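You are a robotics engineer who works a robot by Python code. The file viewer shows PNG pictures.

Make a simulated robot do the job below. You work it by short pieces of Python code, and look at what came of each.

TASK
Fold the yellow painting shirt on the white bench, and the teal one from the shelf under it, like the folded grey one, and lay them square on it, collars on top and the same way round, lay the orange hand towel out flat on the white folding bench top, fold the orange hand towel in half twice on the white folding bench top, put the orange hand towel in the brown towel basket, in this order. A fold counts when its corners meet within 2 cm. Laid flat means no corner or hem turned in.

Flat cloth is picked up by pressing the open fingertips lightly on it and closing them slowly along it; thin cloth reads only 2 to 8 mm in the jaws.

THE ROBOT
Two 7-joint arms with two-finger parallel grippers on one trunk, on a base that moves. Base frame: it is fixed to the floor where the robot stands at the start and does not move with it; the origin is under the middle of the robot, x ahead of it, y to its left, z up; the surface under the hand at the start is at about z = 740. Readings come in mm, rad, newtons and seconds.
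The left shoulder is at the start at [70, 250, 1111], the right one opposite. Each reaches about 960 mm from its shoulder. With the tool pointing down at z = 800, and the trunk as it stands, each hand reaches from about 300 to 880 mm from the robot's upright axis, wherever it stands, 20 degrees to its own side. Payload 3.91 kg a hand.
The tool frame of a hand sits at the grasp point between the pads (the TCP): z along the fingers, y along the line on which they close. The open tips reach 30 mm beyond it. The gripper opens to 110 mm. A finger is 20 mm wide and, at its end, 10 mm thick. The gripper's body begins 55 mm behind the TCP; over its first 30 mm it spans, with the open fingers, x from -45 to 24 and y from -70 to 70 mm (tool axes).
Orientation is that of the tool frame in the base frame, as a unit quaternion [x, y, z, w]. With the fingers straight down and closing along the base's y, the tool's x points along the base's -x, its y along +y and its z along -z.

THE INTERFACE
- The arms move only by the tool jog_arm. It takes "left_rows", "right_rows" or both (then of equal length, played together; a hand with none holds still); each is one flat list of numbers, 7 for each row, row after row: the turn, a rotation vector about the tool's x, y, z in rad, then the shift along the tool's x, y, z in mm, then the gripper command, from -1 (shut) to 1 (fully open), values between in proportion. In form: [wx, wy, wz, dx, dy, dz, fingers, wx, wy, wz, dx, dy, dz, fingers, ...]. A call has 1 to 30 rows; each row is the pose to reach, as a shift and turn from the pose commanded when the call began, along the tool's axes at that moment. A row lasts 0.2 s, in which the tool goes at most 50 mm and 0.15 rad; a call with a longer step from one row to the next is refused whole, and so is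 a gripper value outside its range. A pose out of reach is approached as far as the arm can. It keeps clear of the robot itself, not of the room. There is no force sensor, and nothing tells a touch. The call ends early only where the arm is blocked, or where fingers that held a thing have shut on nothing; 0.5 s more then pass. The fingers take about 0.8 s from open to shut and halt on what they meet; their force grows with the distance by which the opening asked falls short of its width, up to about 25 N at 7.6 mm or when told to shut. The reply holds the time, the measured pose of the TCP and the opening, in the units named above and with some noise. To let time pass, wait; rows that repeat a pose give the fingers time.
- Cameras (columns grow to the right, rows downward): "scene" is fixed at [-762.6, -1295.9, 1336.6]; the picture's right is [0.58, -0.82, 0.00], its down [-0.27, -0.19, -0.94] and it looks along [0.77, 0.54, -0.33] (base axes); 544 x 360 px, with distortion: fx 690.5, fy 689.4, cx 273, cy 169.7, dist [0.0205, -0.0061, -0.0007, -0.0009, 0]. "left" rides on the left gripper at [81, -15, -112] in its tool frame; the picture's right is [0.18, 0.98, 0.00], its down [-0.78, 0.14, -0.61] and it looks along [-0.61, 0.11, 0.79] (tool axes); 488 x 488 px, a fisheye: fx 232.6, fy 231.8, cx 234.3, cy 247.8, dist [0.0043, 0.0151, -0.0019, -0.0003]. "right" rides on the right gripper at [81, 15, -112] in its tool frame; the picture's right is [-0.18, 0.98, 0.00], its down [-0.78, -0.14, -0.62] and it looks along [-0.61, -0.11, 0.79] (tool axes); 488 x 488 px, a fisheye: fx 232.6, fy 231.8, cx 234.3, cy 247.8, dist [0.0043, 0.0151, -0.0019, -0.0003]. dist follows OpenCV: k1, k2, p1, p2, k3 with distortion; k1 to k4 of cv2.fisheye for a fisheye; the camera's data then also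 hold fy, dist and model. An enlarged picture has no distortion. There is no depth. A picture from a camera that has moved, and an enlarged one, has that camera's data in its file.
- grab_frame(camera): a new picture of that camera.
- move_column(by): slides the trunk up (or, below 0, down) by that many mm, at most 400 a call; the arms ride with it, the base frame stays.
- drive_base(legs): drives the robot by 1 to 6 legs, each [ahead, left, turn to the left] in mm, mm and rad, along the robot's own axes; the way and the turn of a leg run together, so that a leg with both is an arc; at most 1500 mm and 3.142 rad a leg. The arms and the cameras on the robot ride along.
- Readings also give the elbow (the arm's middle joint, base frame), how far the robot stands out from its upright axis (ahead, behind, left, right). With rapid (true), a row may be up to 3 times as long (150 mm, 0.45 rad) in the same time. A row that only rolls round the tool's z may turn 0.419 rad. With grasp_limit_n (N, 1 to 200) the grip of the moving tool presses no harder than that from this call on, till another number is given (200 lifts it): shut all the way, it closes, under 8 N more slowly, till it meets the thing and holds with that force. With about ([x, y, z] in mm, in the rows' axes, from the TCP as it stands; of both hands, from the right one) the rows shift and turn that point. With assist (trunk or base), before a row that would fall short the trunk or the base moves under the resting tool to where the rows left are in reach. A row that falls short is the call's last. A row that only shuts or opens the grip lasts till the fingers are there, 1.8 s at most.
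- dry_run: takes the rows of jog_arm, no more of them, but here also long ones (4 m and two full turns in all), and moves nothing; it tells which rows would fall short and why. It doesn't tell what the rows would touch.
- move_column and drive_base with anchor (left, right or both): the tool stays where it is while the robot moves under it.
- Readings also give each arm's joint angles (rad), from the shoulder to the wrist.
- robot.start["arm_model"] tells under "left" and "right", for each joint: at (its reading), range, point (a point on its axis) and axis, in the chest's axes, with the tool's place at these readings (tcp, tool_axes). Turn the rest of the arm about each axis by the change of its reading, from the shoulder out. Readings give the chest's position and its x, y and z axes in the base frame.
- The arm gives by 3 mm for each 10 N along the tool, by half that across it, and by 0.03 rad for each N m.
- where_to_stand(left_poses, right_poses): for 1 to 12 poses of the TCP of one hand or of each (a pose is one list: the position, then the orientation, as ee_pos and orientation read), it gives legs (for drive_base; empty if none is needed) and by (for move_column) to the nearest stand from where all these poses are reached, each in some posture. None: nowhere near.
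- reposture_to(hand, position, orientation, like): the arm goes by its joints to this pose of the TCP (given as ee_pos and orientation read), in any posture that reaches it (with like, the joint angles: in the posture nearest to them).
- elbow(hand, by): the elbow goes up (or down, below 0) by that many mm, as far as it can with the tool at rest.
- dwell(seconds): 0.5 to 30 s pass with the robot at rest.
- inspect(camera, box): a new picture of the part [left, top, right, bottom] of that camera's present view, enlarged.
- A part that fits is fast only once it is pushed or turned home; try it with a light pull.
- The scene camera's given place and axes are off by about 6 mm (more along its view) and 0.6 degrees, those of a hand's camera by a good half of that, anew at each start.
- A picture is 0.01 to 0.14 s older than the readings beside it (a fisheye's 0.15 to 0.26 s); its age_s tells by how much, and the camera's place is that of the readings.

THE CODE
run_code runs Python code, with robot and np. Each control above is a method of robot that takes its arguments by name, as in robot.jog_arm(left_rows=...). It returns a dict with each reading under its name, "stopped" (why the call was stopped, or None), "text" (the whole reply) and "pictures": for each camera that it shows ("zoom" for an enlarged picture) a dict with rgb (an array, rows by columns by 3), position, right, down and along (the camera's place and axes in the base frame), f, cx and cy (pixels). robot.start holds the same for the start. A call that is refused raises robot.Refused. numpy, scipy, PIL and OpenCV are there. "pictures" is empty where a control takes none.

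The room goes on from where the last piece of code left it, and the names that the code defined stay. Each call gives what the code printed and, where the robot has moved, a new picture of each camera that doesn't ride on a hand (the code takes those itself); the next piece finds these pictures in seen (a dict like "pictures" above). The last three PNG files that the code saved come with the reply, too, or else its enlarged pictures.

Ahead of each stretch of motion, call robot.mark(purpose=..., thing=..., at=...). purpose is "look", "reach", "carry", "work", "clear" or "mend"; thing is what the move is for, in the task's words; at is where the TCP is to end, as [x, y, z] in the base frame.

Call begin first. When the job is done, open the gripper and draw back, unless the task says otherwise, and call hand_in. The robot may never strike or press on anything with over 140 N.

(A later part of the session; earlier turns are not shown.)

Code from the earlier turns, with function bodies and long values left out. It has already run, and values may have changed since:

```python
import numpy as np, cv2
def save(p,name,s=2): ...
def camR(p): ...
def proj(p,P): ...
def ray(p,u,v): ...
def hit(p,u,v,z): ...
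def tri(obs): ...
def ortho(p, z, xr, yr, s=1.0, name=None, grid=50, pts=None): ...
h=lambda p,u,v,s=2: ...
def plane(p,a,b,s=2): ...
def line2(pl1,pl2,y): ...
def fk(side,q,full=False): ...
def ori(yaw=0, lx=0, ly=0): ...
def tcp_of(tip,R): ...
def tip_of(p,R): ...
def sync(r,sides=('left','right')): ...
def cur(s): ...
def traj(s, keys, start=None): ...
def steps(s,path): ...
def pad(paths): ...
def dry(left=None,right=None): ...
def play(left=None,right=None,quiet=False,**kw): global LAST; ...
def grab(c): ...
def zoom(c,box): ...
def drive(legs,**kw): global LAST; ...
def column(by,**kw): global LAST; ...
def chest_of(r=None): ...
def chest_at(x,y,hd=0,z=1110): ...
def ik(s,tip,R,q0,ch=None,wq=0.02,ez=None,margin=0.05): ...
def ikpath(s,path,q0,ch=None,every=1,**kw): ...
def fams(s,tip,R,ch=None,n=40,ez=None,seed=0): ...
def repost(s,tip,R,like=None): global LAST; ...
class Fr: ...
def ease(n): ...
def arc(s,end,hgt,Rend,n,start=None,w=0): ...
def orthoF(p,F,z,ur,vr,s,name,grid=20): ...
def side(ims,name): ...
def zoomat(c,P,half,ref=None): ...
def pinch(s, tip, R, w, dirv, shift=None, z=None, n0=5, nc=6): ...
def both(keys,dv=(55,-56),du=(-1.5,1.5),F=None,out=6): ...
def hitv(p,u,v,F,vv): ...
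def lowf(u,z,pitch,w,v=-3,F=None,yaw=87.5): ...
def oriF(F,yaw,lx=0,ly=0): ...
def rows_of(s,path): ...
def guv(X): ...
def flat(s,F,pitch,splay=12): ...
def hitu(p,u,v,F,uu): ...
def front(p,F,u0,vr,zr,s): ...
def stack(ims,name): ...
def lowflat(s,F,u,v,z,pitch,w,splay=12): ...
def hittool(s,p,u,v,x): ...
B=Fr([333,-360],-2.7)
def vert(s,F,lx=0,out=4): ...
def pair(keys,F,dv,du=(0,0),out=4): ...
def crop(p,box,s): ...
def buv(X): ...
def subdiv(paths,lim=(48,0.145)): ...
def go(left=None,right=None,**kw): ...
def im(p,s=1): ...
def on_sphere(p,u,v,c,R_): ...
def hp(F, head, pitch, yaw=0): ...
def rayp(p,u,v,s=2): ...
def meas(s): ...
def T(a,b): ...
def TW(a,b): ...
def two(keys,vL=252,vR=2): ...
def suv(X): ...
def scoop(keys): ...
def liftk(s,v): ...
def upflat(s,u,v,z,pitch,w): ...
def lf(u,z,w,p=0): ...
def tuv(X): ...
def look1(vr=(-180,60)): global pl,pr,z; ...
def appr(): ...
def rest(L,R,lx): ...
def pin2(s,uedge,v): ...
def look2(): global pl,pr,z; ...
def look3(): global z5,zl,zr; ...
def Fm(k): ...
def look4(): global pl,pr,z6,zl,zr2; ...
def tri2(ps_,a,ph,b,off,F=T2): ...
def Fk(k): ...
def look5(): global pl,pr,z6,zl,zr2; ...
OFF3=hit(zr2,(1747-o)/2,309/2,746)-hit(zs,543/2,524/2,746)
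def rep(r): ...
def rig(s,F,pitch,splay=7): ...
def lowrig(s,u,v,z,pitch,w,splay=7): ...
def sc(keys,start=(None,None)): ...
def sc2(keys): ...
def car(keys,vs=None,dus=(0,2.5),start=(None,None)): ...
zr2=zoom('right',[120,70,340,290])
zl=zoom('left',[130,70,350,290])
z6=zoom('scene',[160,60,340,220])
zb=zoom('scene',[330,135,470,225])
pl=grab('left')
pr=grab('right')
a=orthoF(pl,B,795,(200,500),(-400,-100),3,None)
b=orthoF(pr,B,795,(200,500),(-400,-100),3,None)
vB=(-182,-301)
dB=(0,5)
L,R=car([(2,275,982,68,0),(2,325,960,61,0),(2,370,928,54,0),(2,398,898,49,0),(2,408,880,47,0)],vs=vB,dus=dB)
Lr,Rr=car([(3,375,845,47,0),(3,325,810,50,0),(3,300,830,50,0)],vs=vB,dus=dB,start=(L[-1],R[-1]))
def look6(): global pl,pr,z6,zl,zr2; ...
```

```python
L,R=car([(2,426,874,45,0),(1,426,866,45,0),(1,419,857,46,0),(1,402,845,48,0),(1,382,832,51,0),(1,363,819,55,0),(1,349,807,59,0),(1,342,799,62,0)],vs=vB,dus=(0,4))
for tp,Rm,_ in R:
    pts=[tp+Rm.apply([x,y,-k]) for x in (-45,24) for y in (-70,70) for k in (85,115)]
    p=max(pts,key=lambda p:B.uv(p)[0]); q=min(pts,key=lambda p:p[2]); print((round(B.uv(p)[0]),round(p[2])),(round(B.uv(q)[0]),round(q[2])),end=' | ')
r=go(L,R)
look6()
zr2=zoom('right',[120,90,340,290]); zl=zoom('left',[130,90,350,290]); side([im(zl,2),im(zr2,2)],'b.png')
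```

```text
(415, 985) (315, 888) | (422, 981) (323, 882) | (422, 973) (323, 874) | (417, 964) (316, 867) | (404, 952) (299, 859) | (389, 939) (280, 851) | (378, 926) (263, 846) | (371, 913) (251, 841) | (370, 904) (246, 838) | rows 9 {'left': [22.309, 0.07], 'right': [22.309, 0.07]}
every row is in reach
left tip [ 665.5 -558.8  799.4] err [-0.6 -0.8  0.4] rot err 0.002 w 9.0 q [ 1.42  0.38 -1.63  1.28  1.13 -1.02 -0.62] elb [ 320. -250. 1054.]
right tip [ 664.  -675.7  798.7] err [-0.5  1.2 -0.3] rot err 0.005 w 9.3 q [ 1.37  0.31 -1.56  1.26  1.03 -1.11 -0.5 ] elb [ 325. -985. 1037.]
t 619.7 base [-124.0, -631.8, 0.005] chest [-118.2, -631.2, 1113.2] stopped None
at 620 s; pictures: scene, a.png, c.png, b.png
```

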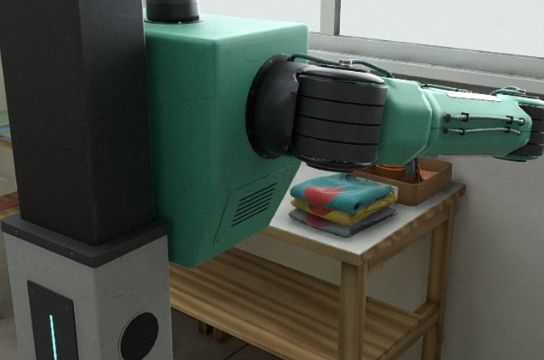

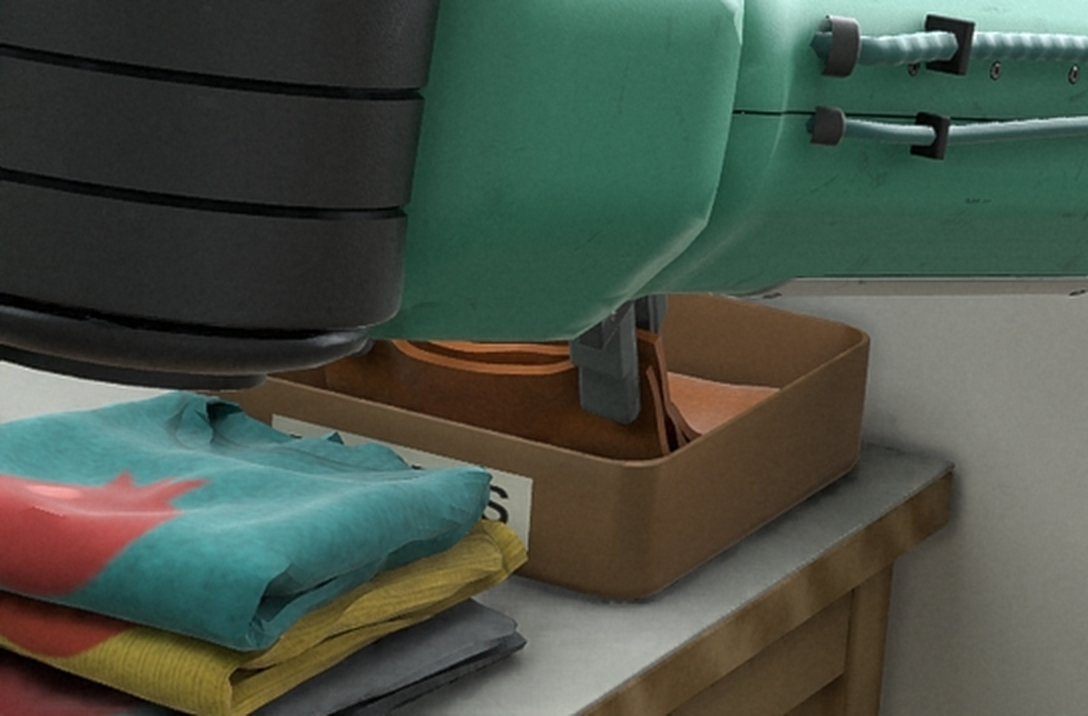

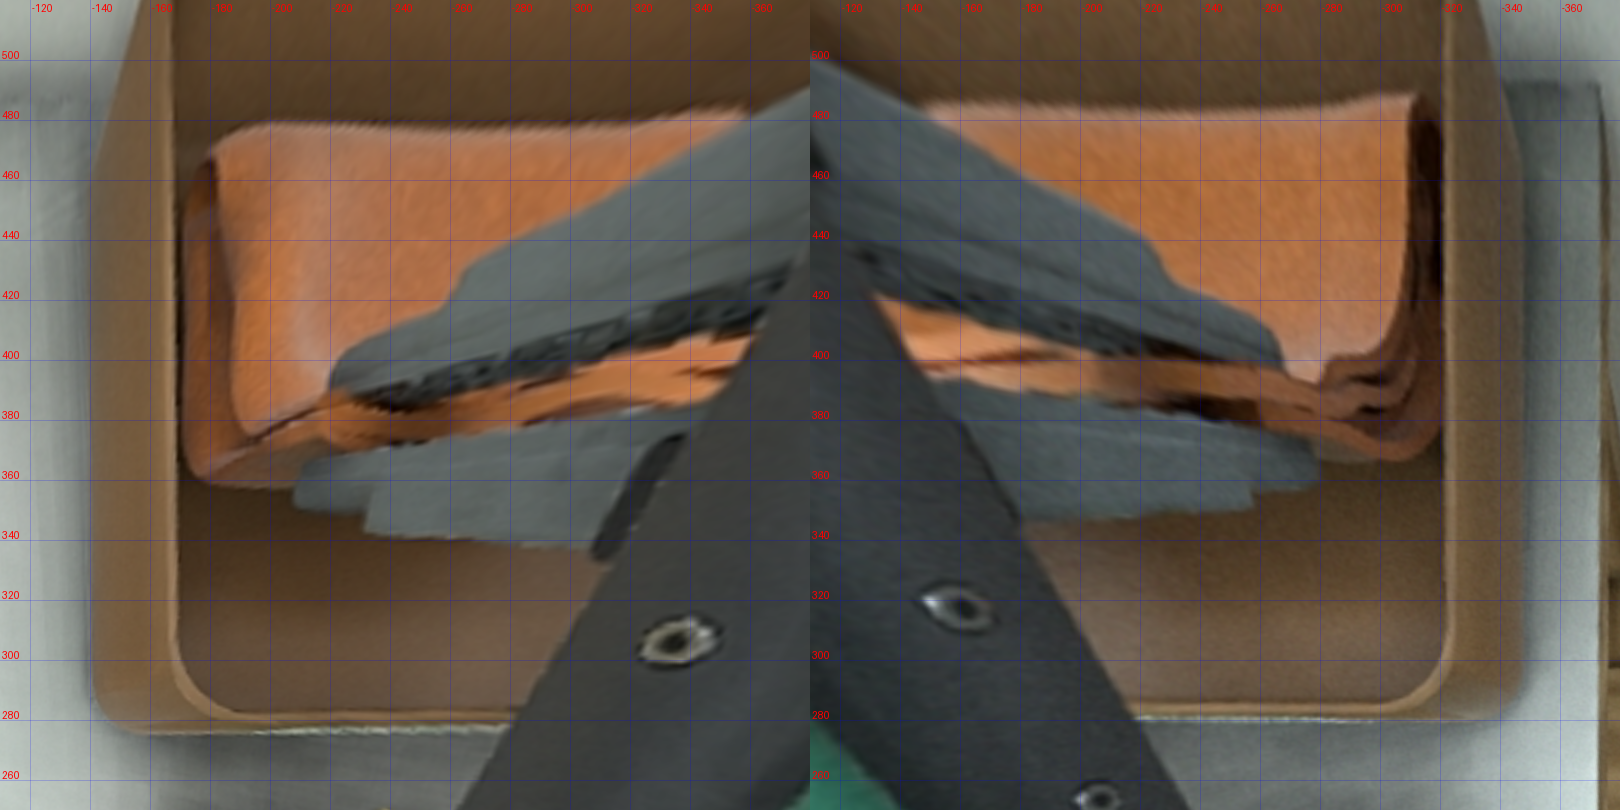

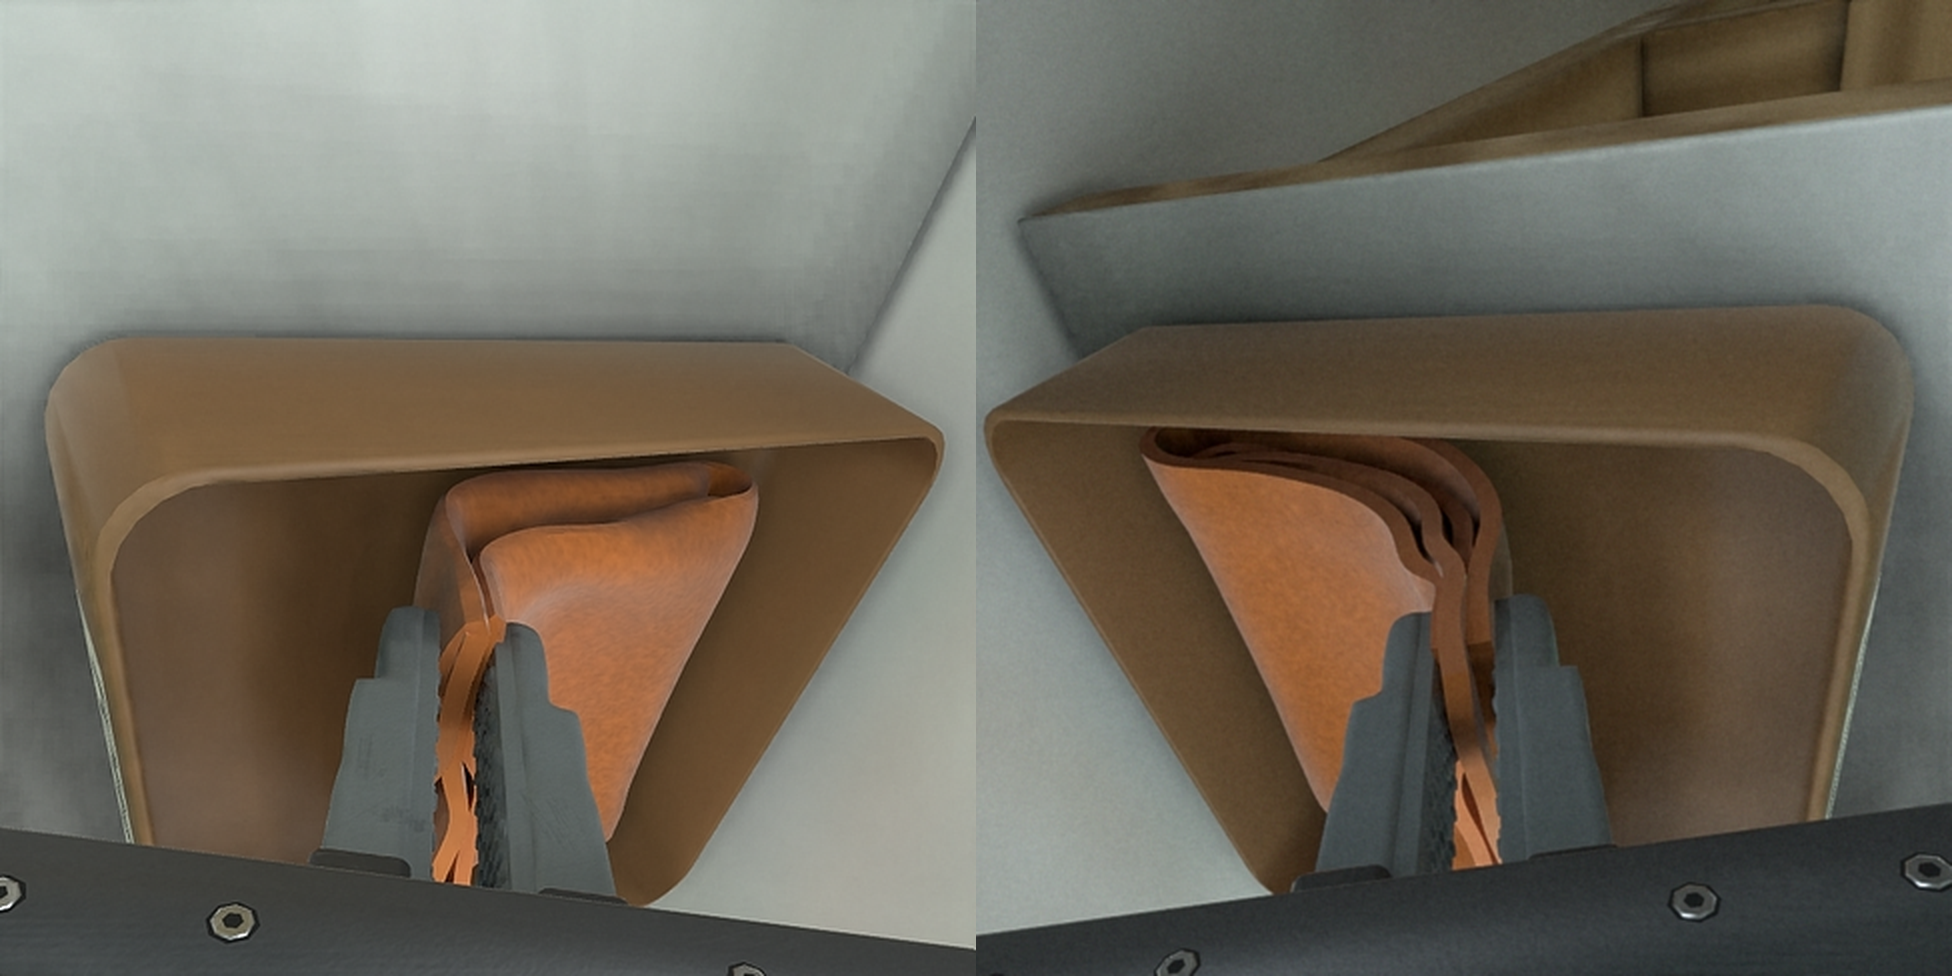

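```python
print('collar z',np.round(hitv(z6,180/2,393/2,B,-189),1))
L,R=car([(1,335,798,62,0),(2,333,798,62,32),(2,322,810,62,34),(2,306,832,63,34),(2,292,866,66,34)],vs=vB,dus=(0,4))
robot.mark(purpose='clear',thing='orange hand towel',at=[float(x) for x in tcp_of(*R[-1][:2])])
r=go(L,R)
look6()
zr2=zoom('right',[130,70,340,280]); zl=zoom('left',[140,70,350,280]); side([im(zl,2),im(zr2,2)],'b.png')
```

```text
collar z [ 231.4 -189.   795. ]
rows 9 {'left': [22.238, 0.026], 'right': [22.238, 0.026]}
every row is in reach
left tip [ 615.3 -555.8  866.3] err [-0.8 -0.3  0.3] rot err 0.004 w 35.1 q [ 1.52  0.46 -1.6   1.48  1.24 -1.18 -0.56] elb [ 312. -220. 1091.]
right tip [ 614.1 -673.5  865.3] err [-0.4  1.1 -0.7] rot err 0.005 w 34.8 q [ 1.46  0.38 -1.52  1.45  1.13 -1.27 -0.43] elb [  323. -1011.  1070.]
t 622.3 base [-124.0, -631.8, 0.005] chest [-118.6, -630.8, 1109.7] stopped None
at 622 s; pictures: scene, a.png, c.png, b.png
```

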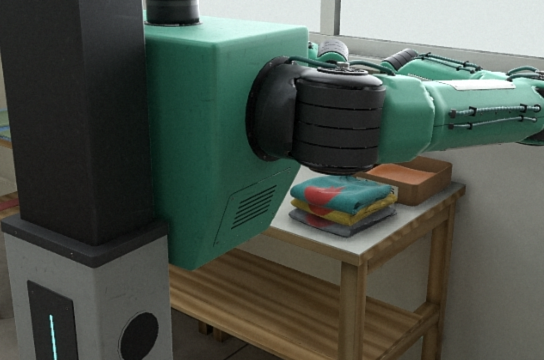

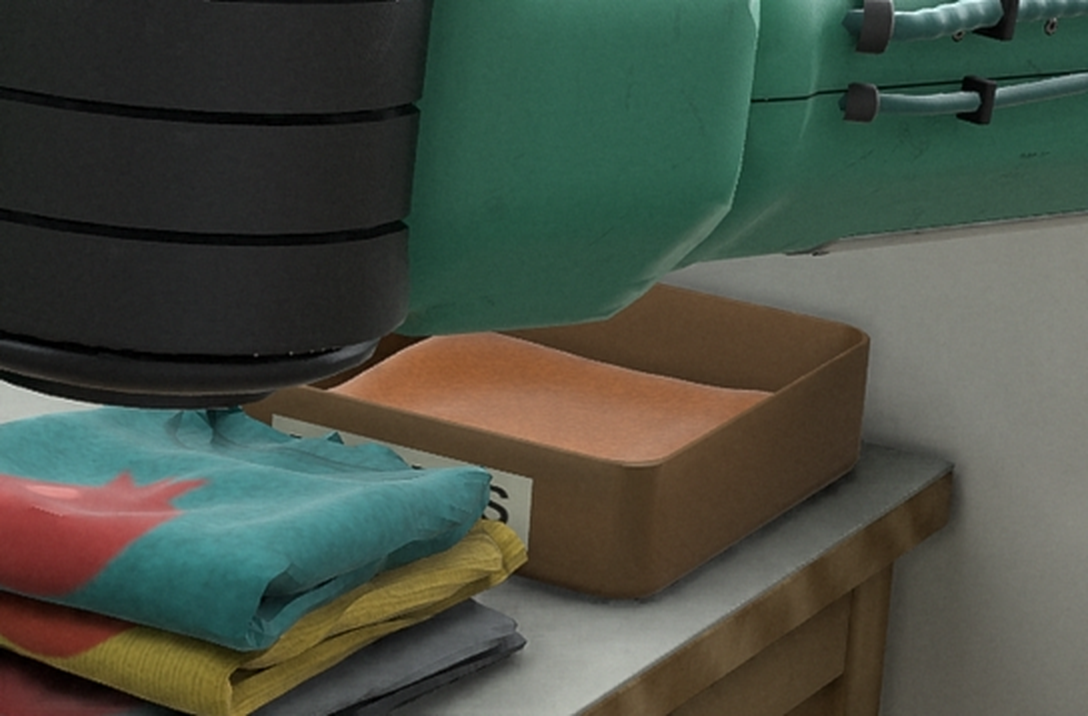

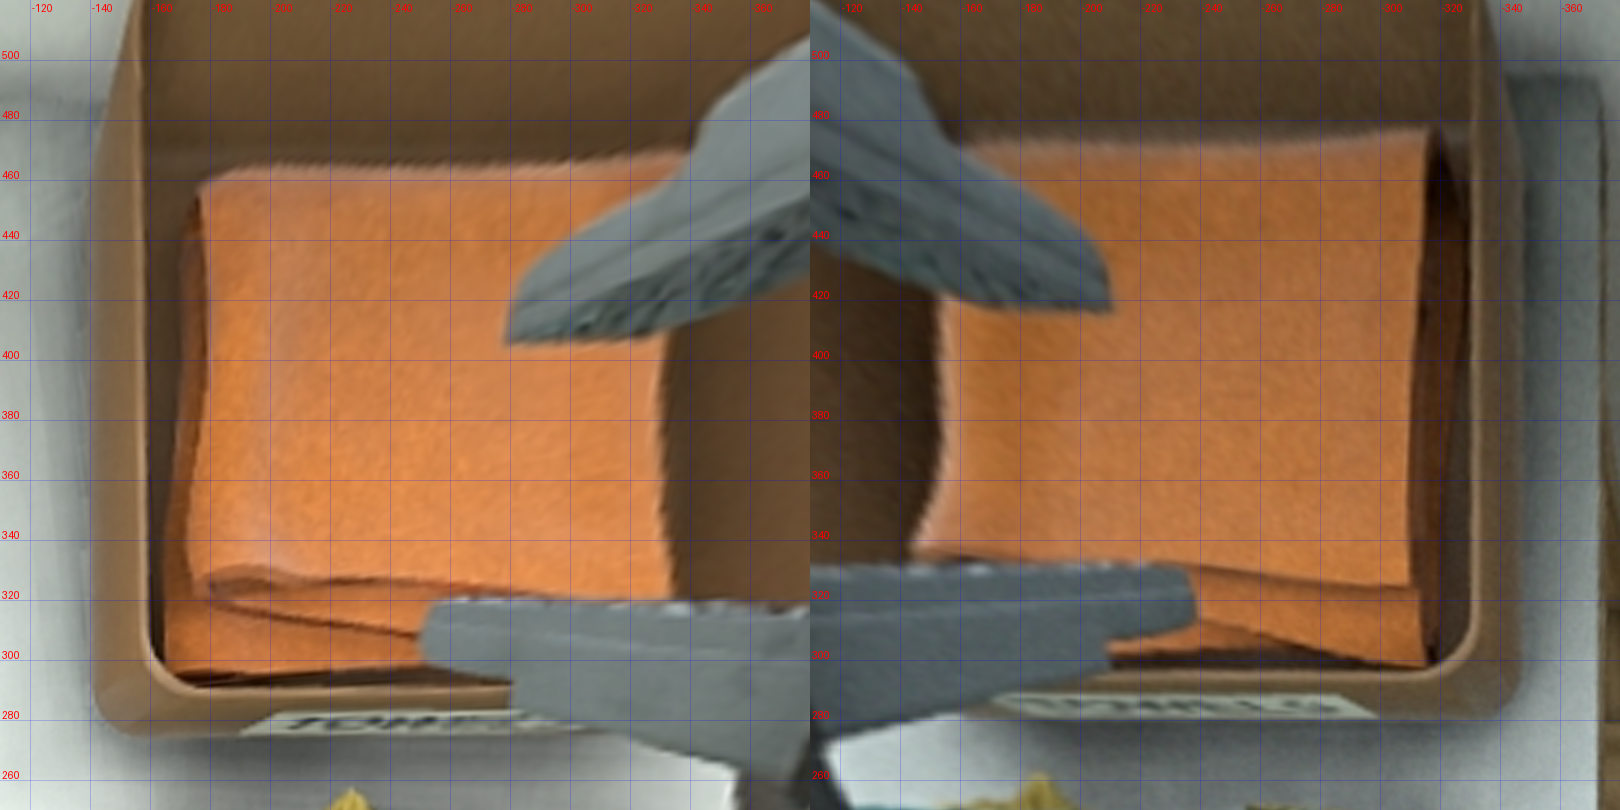

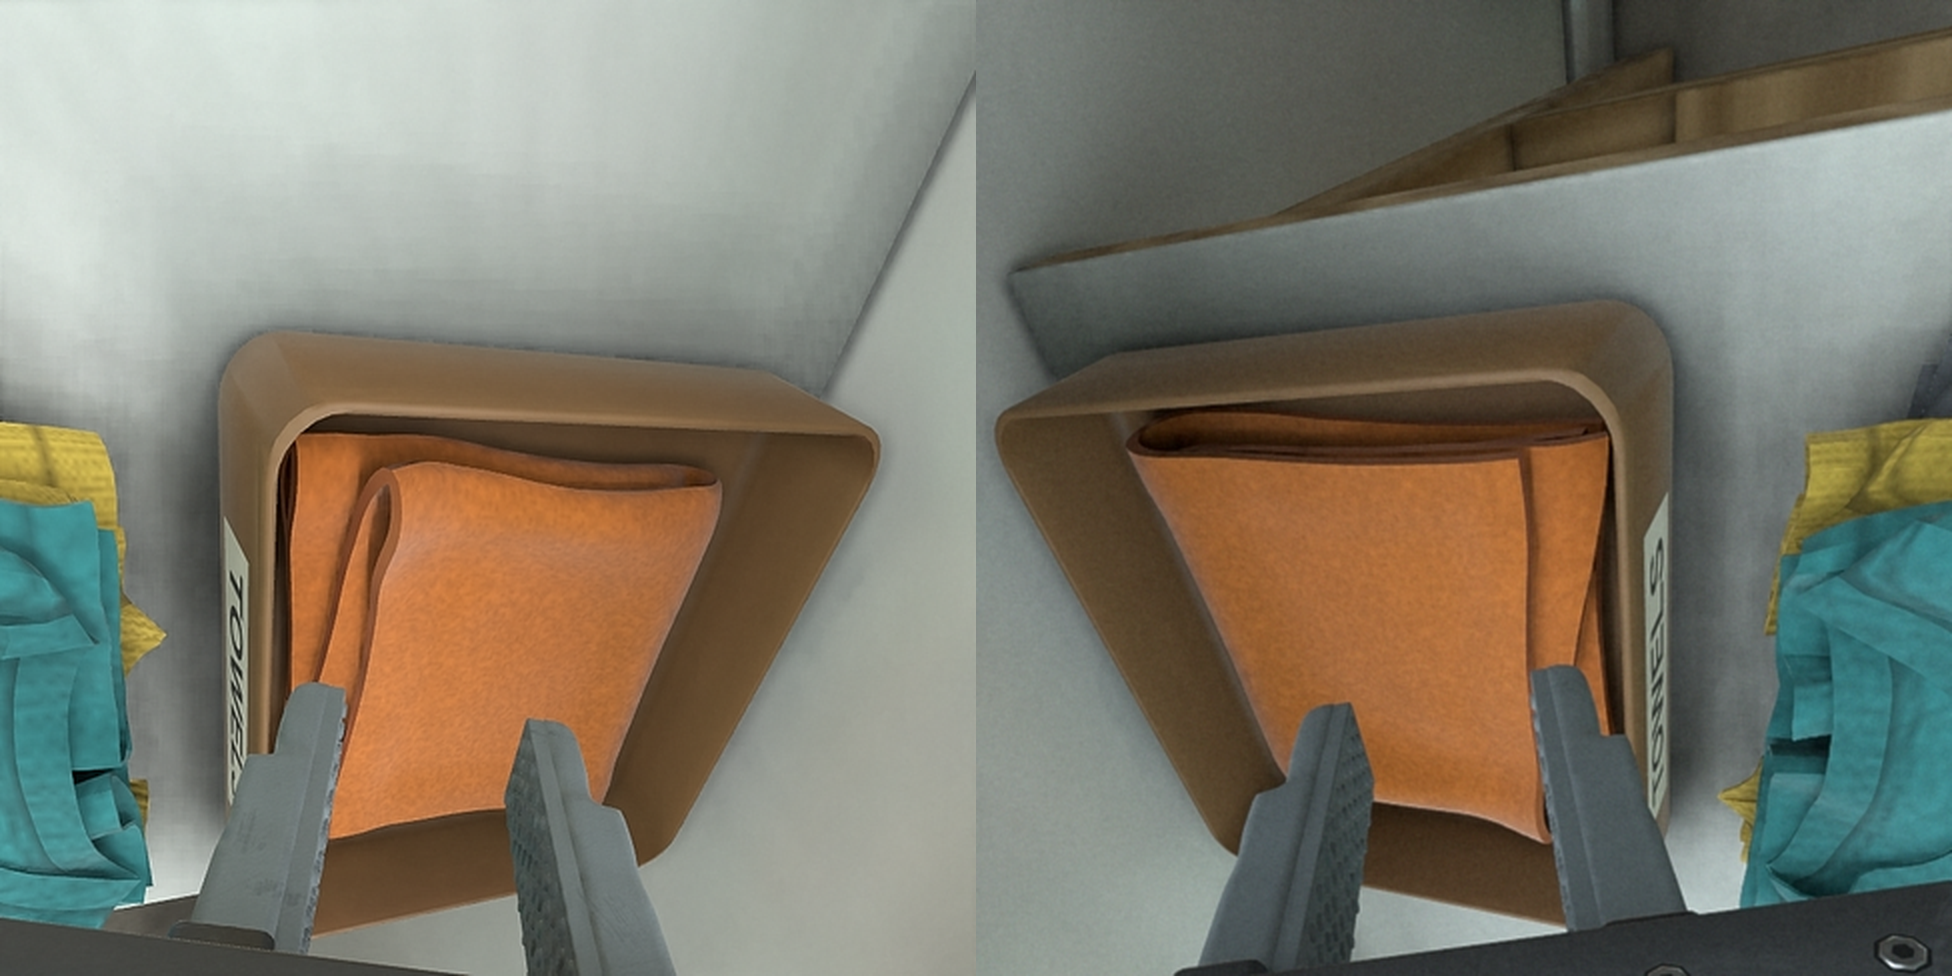

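```python
zr3=zoom('right',[240,140,300,200]); zl3=zoom('left',[185,140,255,210]); side([im(zl3,2),im(zr3,2)],'a.png')
zr4=zoom('right',[160,140,230,200]); zl4=zoom('left',[260,145,320,205]); side([im(zl4,2),im(zr4,2)],'b.png')
zl5=zoom('left',[195,215,265,285]); zr5=zoom('right',[235,215,305,285]); side([im(zl5,2),im(zr5,2)],'c.png')
print(np.round(B.uv(pl['position'])),pl['position'][2],np.round(B.uv(pr['position'])),pr['position'][2])
```

```text
[224. -84.] 980.7 [ 229. -397.] 978.1
at 622 s; pictures: a.png, b.png, c.png
```

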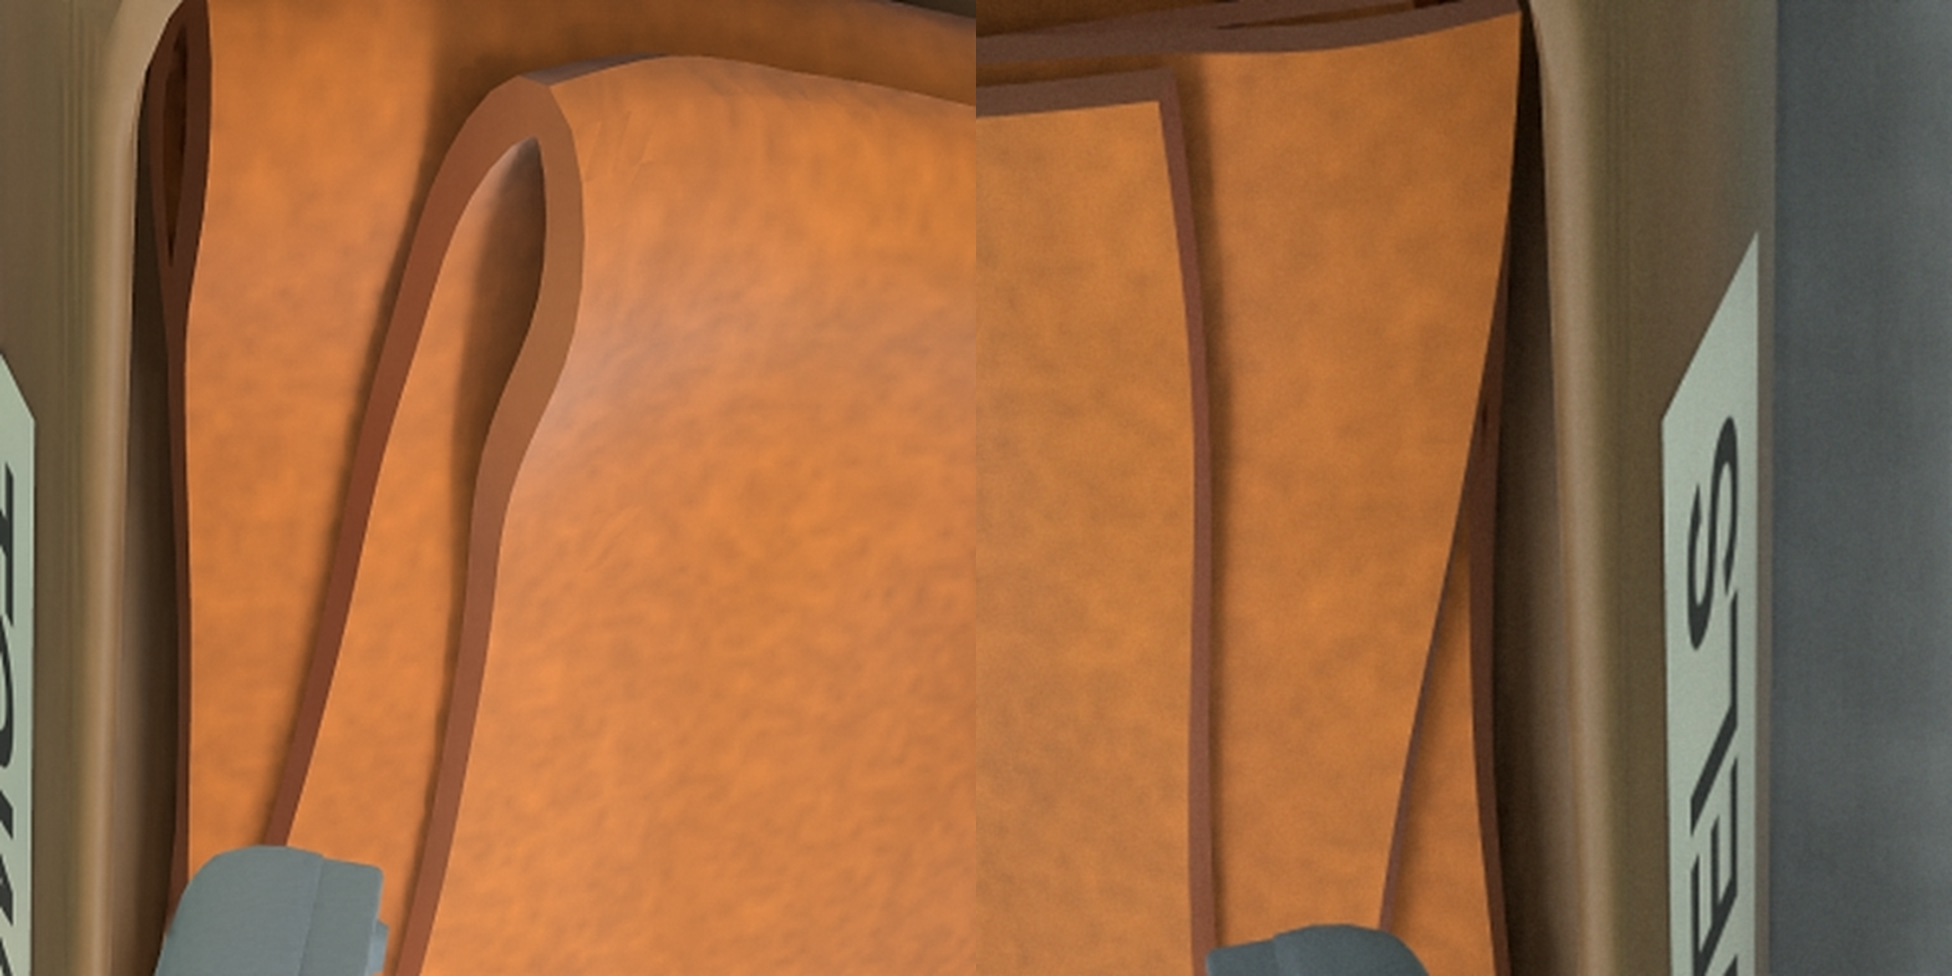

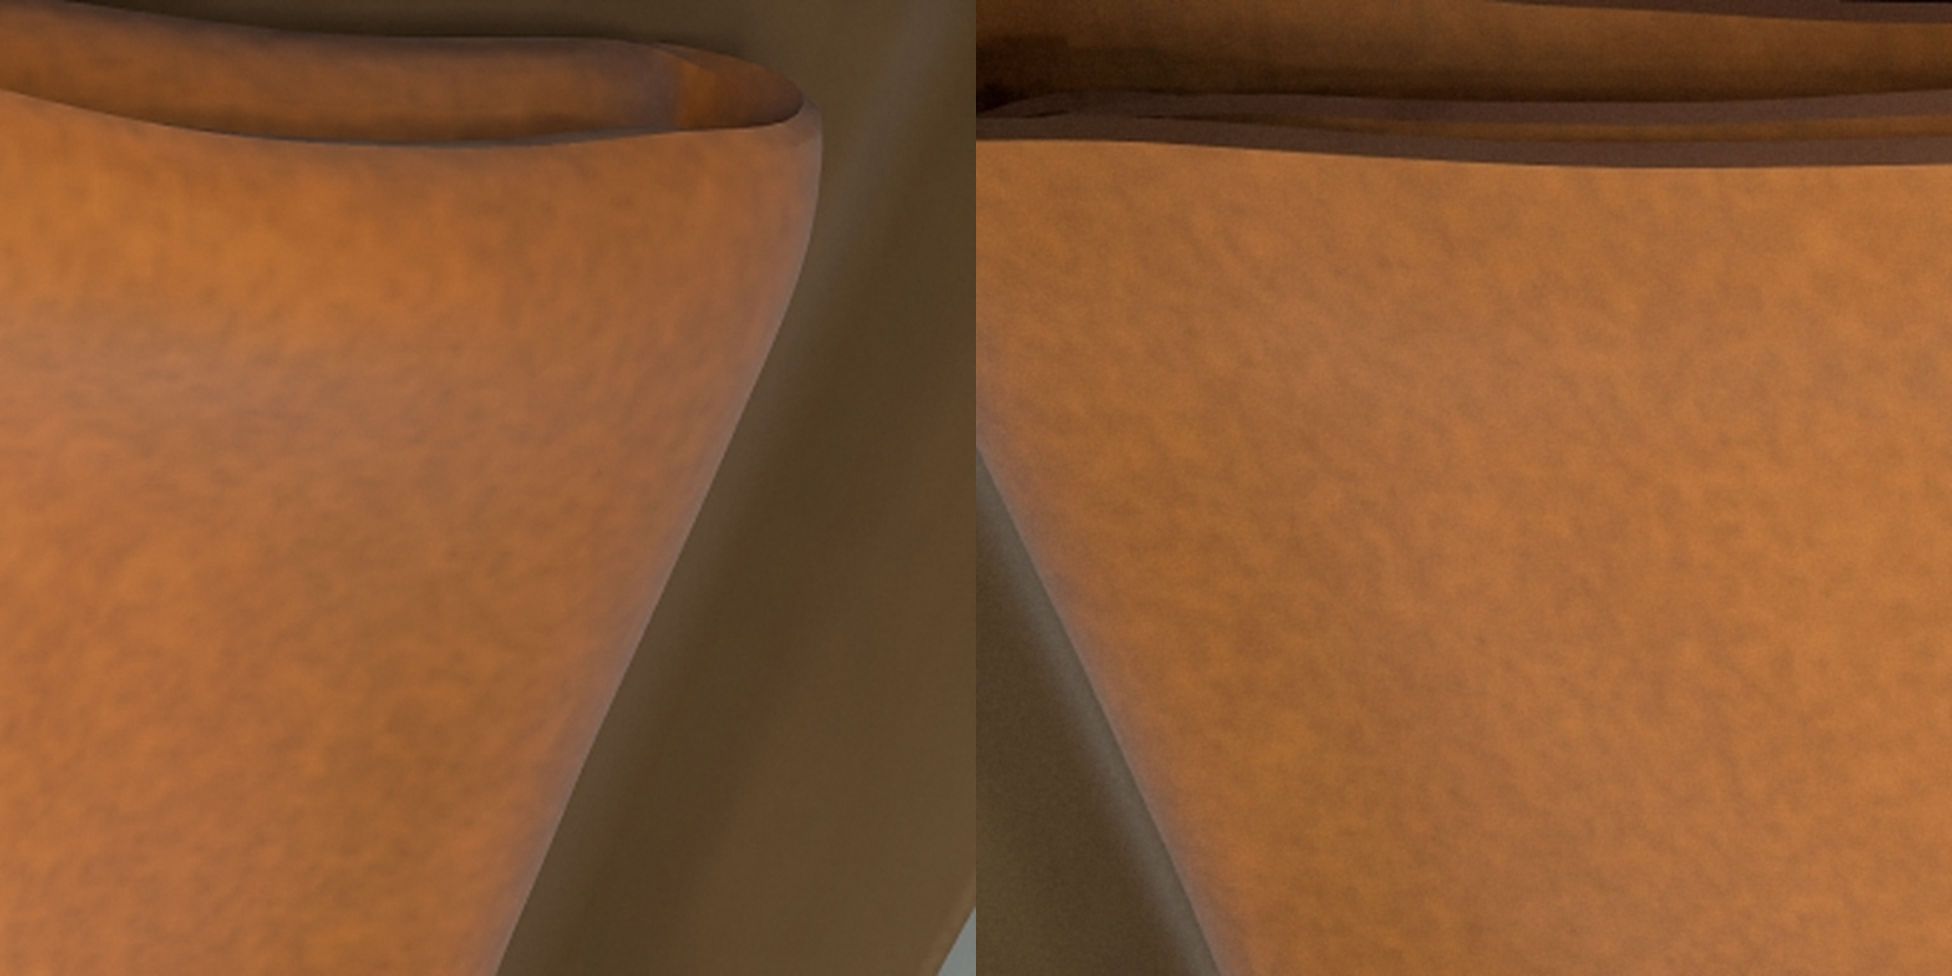

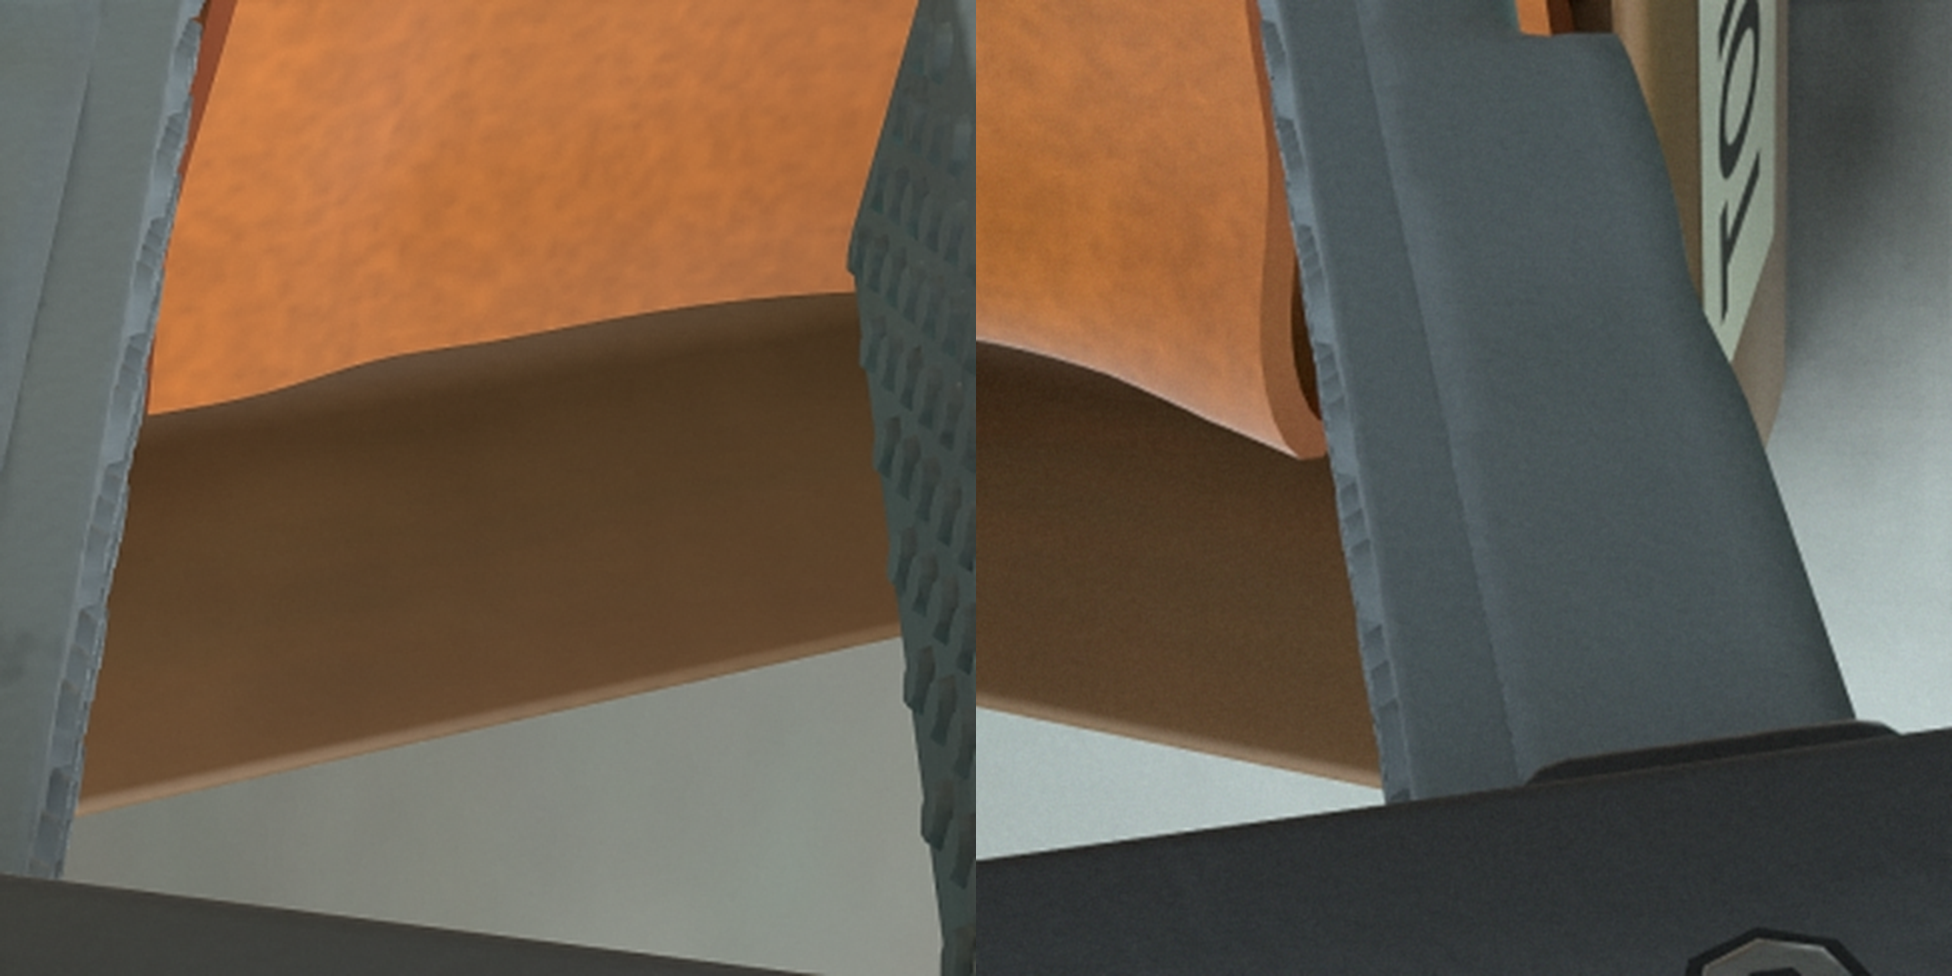

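```python
o=976
for nm,(u,v),zz in [('L4 corner',(1158,101),764),('L3 corner',(1519,12),758),('L2 edge',(1472,640),754),('L1 edge',(1497,640),745),('L3 edge mid',(1400,800),759),('L4 edge mid',(1193,800),764)]:
    print(nm,np.round(B.uv(hit(zr3,(u-o)/2,v/2,zz)),1))
for nm,(u,v),zz in [('top tube apex',(535,80),768),('low tube',(185,0),752),('L2 edge',(190,640),754),('L3 edge',(340,640),759),('L4 edge',(492,640),764)]:
    print(nm,np.round(B.uv(hit(zl3,u/2,v/2,zz)),1))
print('fold L',np.round(B.uv(hit(zl,718/2,485/2,762)),1),'fold R',np.round(B.uv(hit(zr2,(1128-o)/2,442/2,764)),1))
zr3=zoom('right',[235,125,305,175]); save(zr3,'a.png',2)
zr4=zoom('right',[145,130,205,175]); save(zr4,'b.png',2)
```

```text
L4 corner [ 318.8 -314.6]
L3 corner [ 294.7 -317.3]
L2 edge [ 302.1 -268.7]
L1 edge [ 302.9 -263.6]
L3 edge mid [ 307.4 -257. ]
L4 edge mid [ 323.4 -259. ]
top tube apex [ 317.8 -167.6]
low tube [ 294.2 -168.5]
L2 edge [ 297.3 -224.2]
L3 edge [ 310.  -221.9]
L4 edge [ 323.  -219.6]
fold L [ 446.2 -172.5] fold R [ 459.3 -324. ]
at 622 s; pictures: a.png, b.png
```

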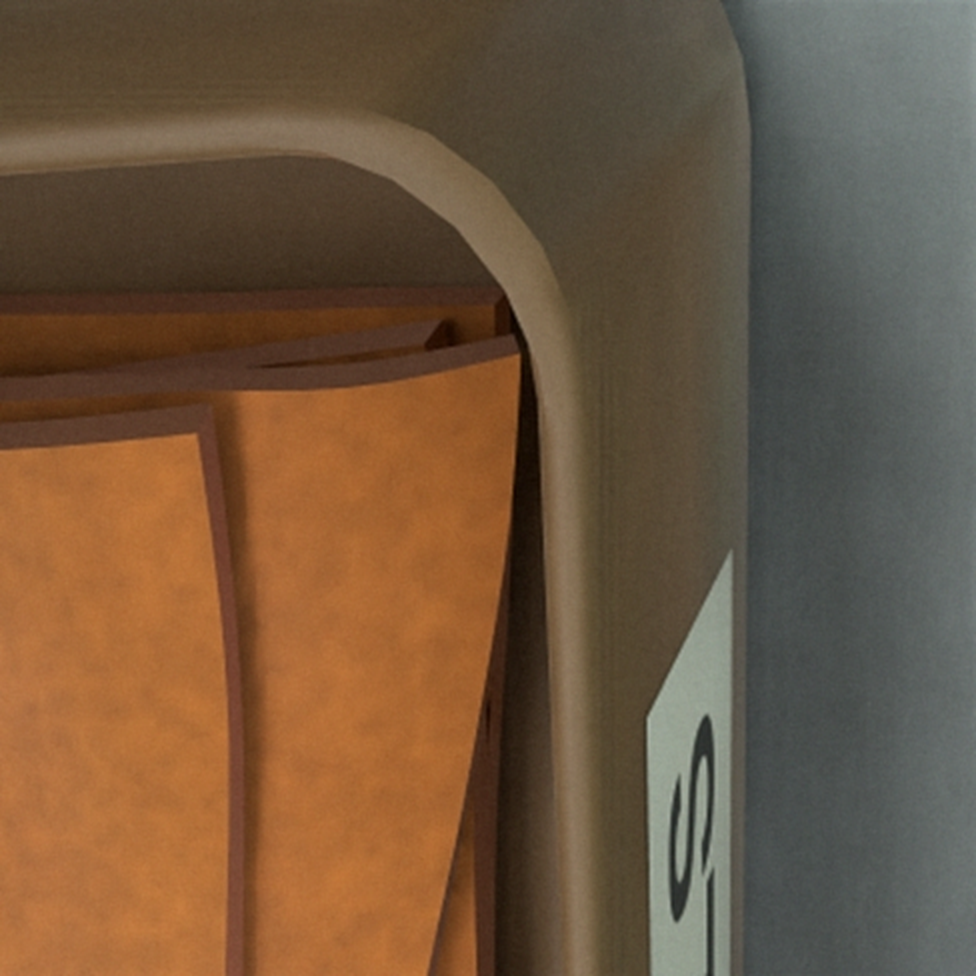

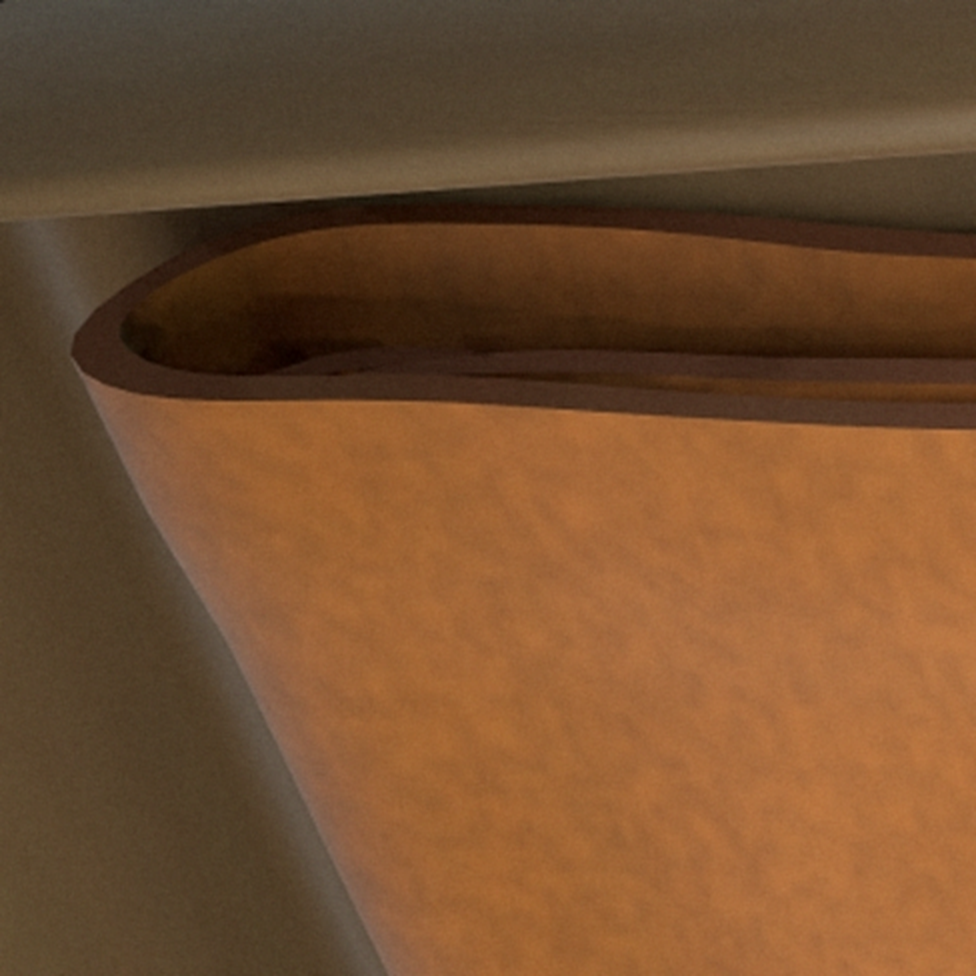

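```python
vF=(-195,-300); eF=(322.5,320.5)
L=traj('left',[(3,B.w(312,-190,830),vert('left',B,-10,6),30),(3,B.w(eF[0]+7,vF[0],785),vert('left',B,0,5),26),(2,B.w(eF[0]+7,vF[0],764),None,26)])
R=traj('right',[(3,B.w(312,-301,830),vert('right',B,-10,6),30),(3,B.w(eF[1]+7,vF[1],785),vert('right',B,0,5),26),(2,B.w(eF[1]+7,vF[1],763),None,26)])
robot.mark(purpose='mend',thing='orange hand towel top layer',at=[float(x) for x in tcp_of(*R[-1][:2])])
r=go(L,R)
def look7():
    global zl,zr2,pl,pr
    zr2=zoom('right',[160,150,300,270]); zl=zoom('left',[170,150,310,270]); side([im(zl,2),im(zr2,2)],'a.png')
    pl=grab('left'); pr=grab('right'); side([im(pl,2),im(pr,2)],'b.png')
look7()
```

```text
rows 8 {'left': [18.25, 0.082], 'right': [17.684, 0.082]}
every row is in reach
left tip [ 652.3 -570.6  765. ] err [-0.6 -0.3  1. ] rot err 0.004 w 26.4 q [ 1.4   0.12 -1.59  0.73  1.56 -1.37 -1.  ] elb [ 340. -355. 1044.]
right tip [ 646.5 -674.3  763.7] err [0.4 0.8 0.7] rot err 0.004 w 25.5 q [ 1.35  0.1  -1.46  0.76  1.43 -1.41 -0.87] elb [ 337. -903. 1027.]
t 624.6 base [-124.0, -631.8, 0.005] chest [-118.5, -630.9, 1110.2] stopped None
at 625 s; pictures: scene, a.png, b.png
```

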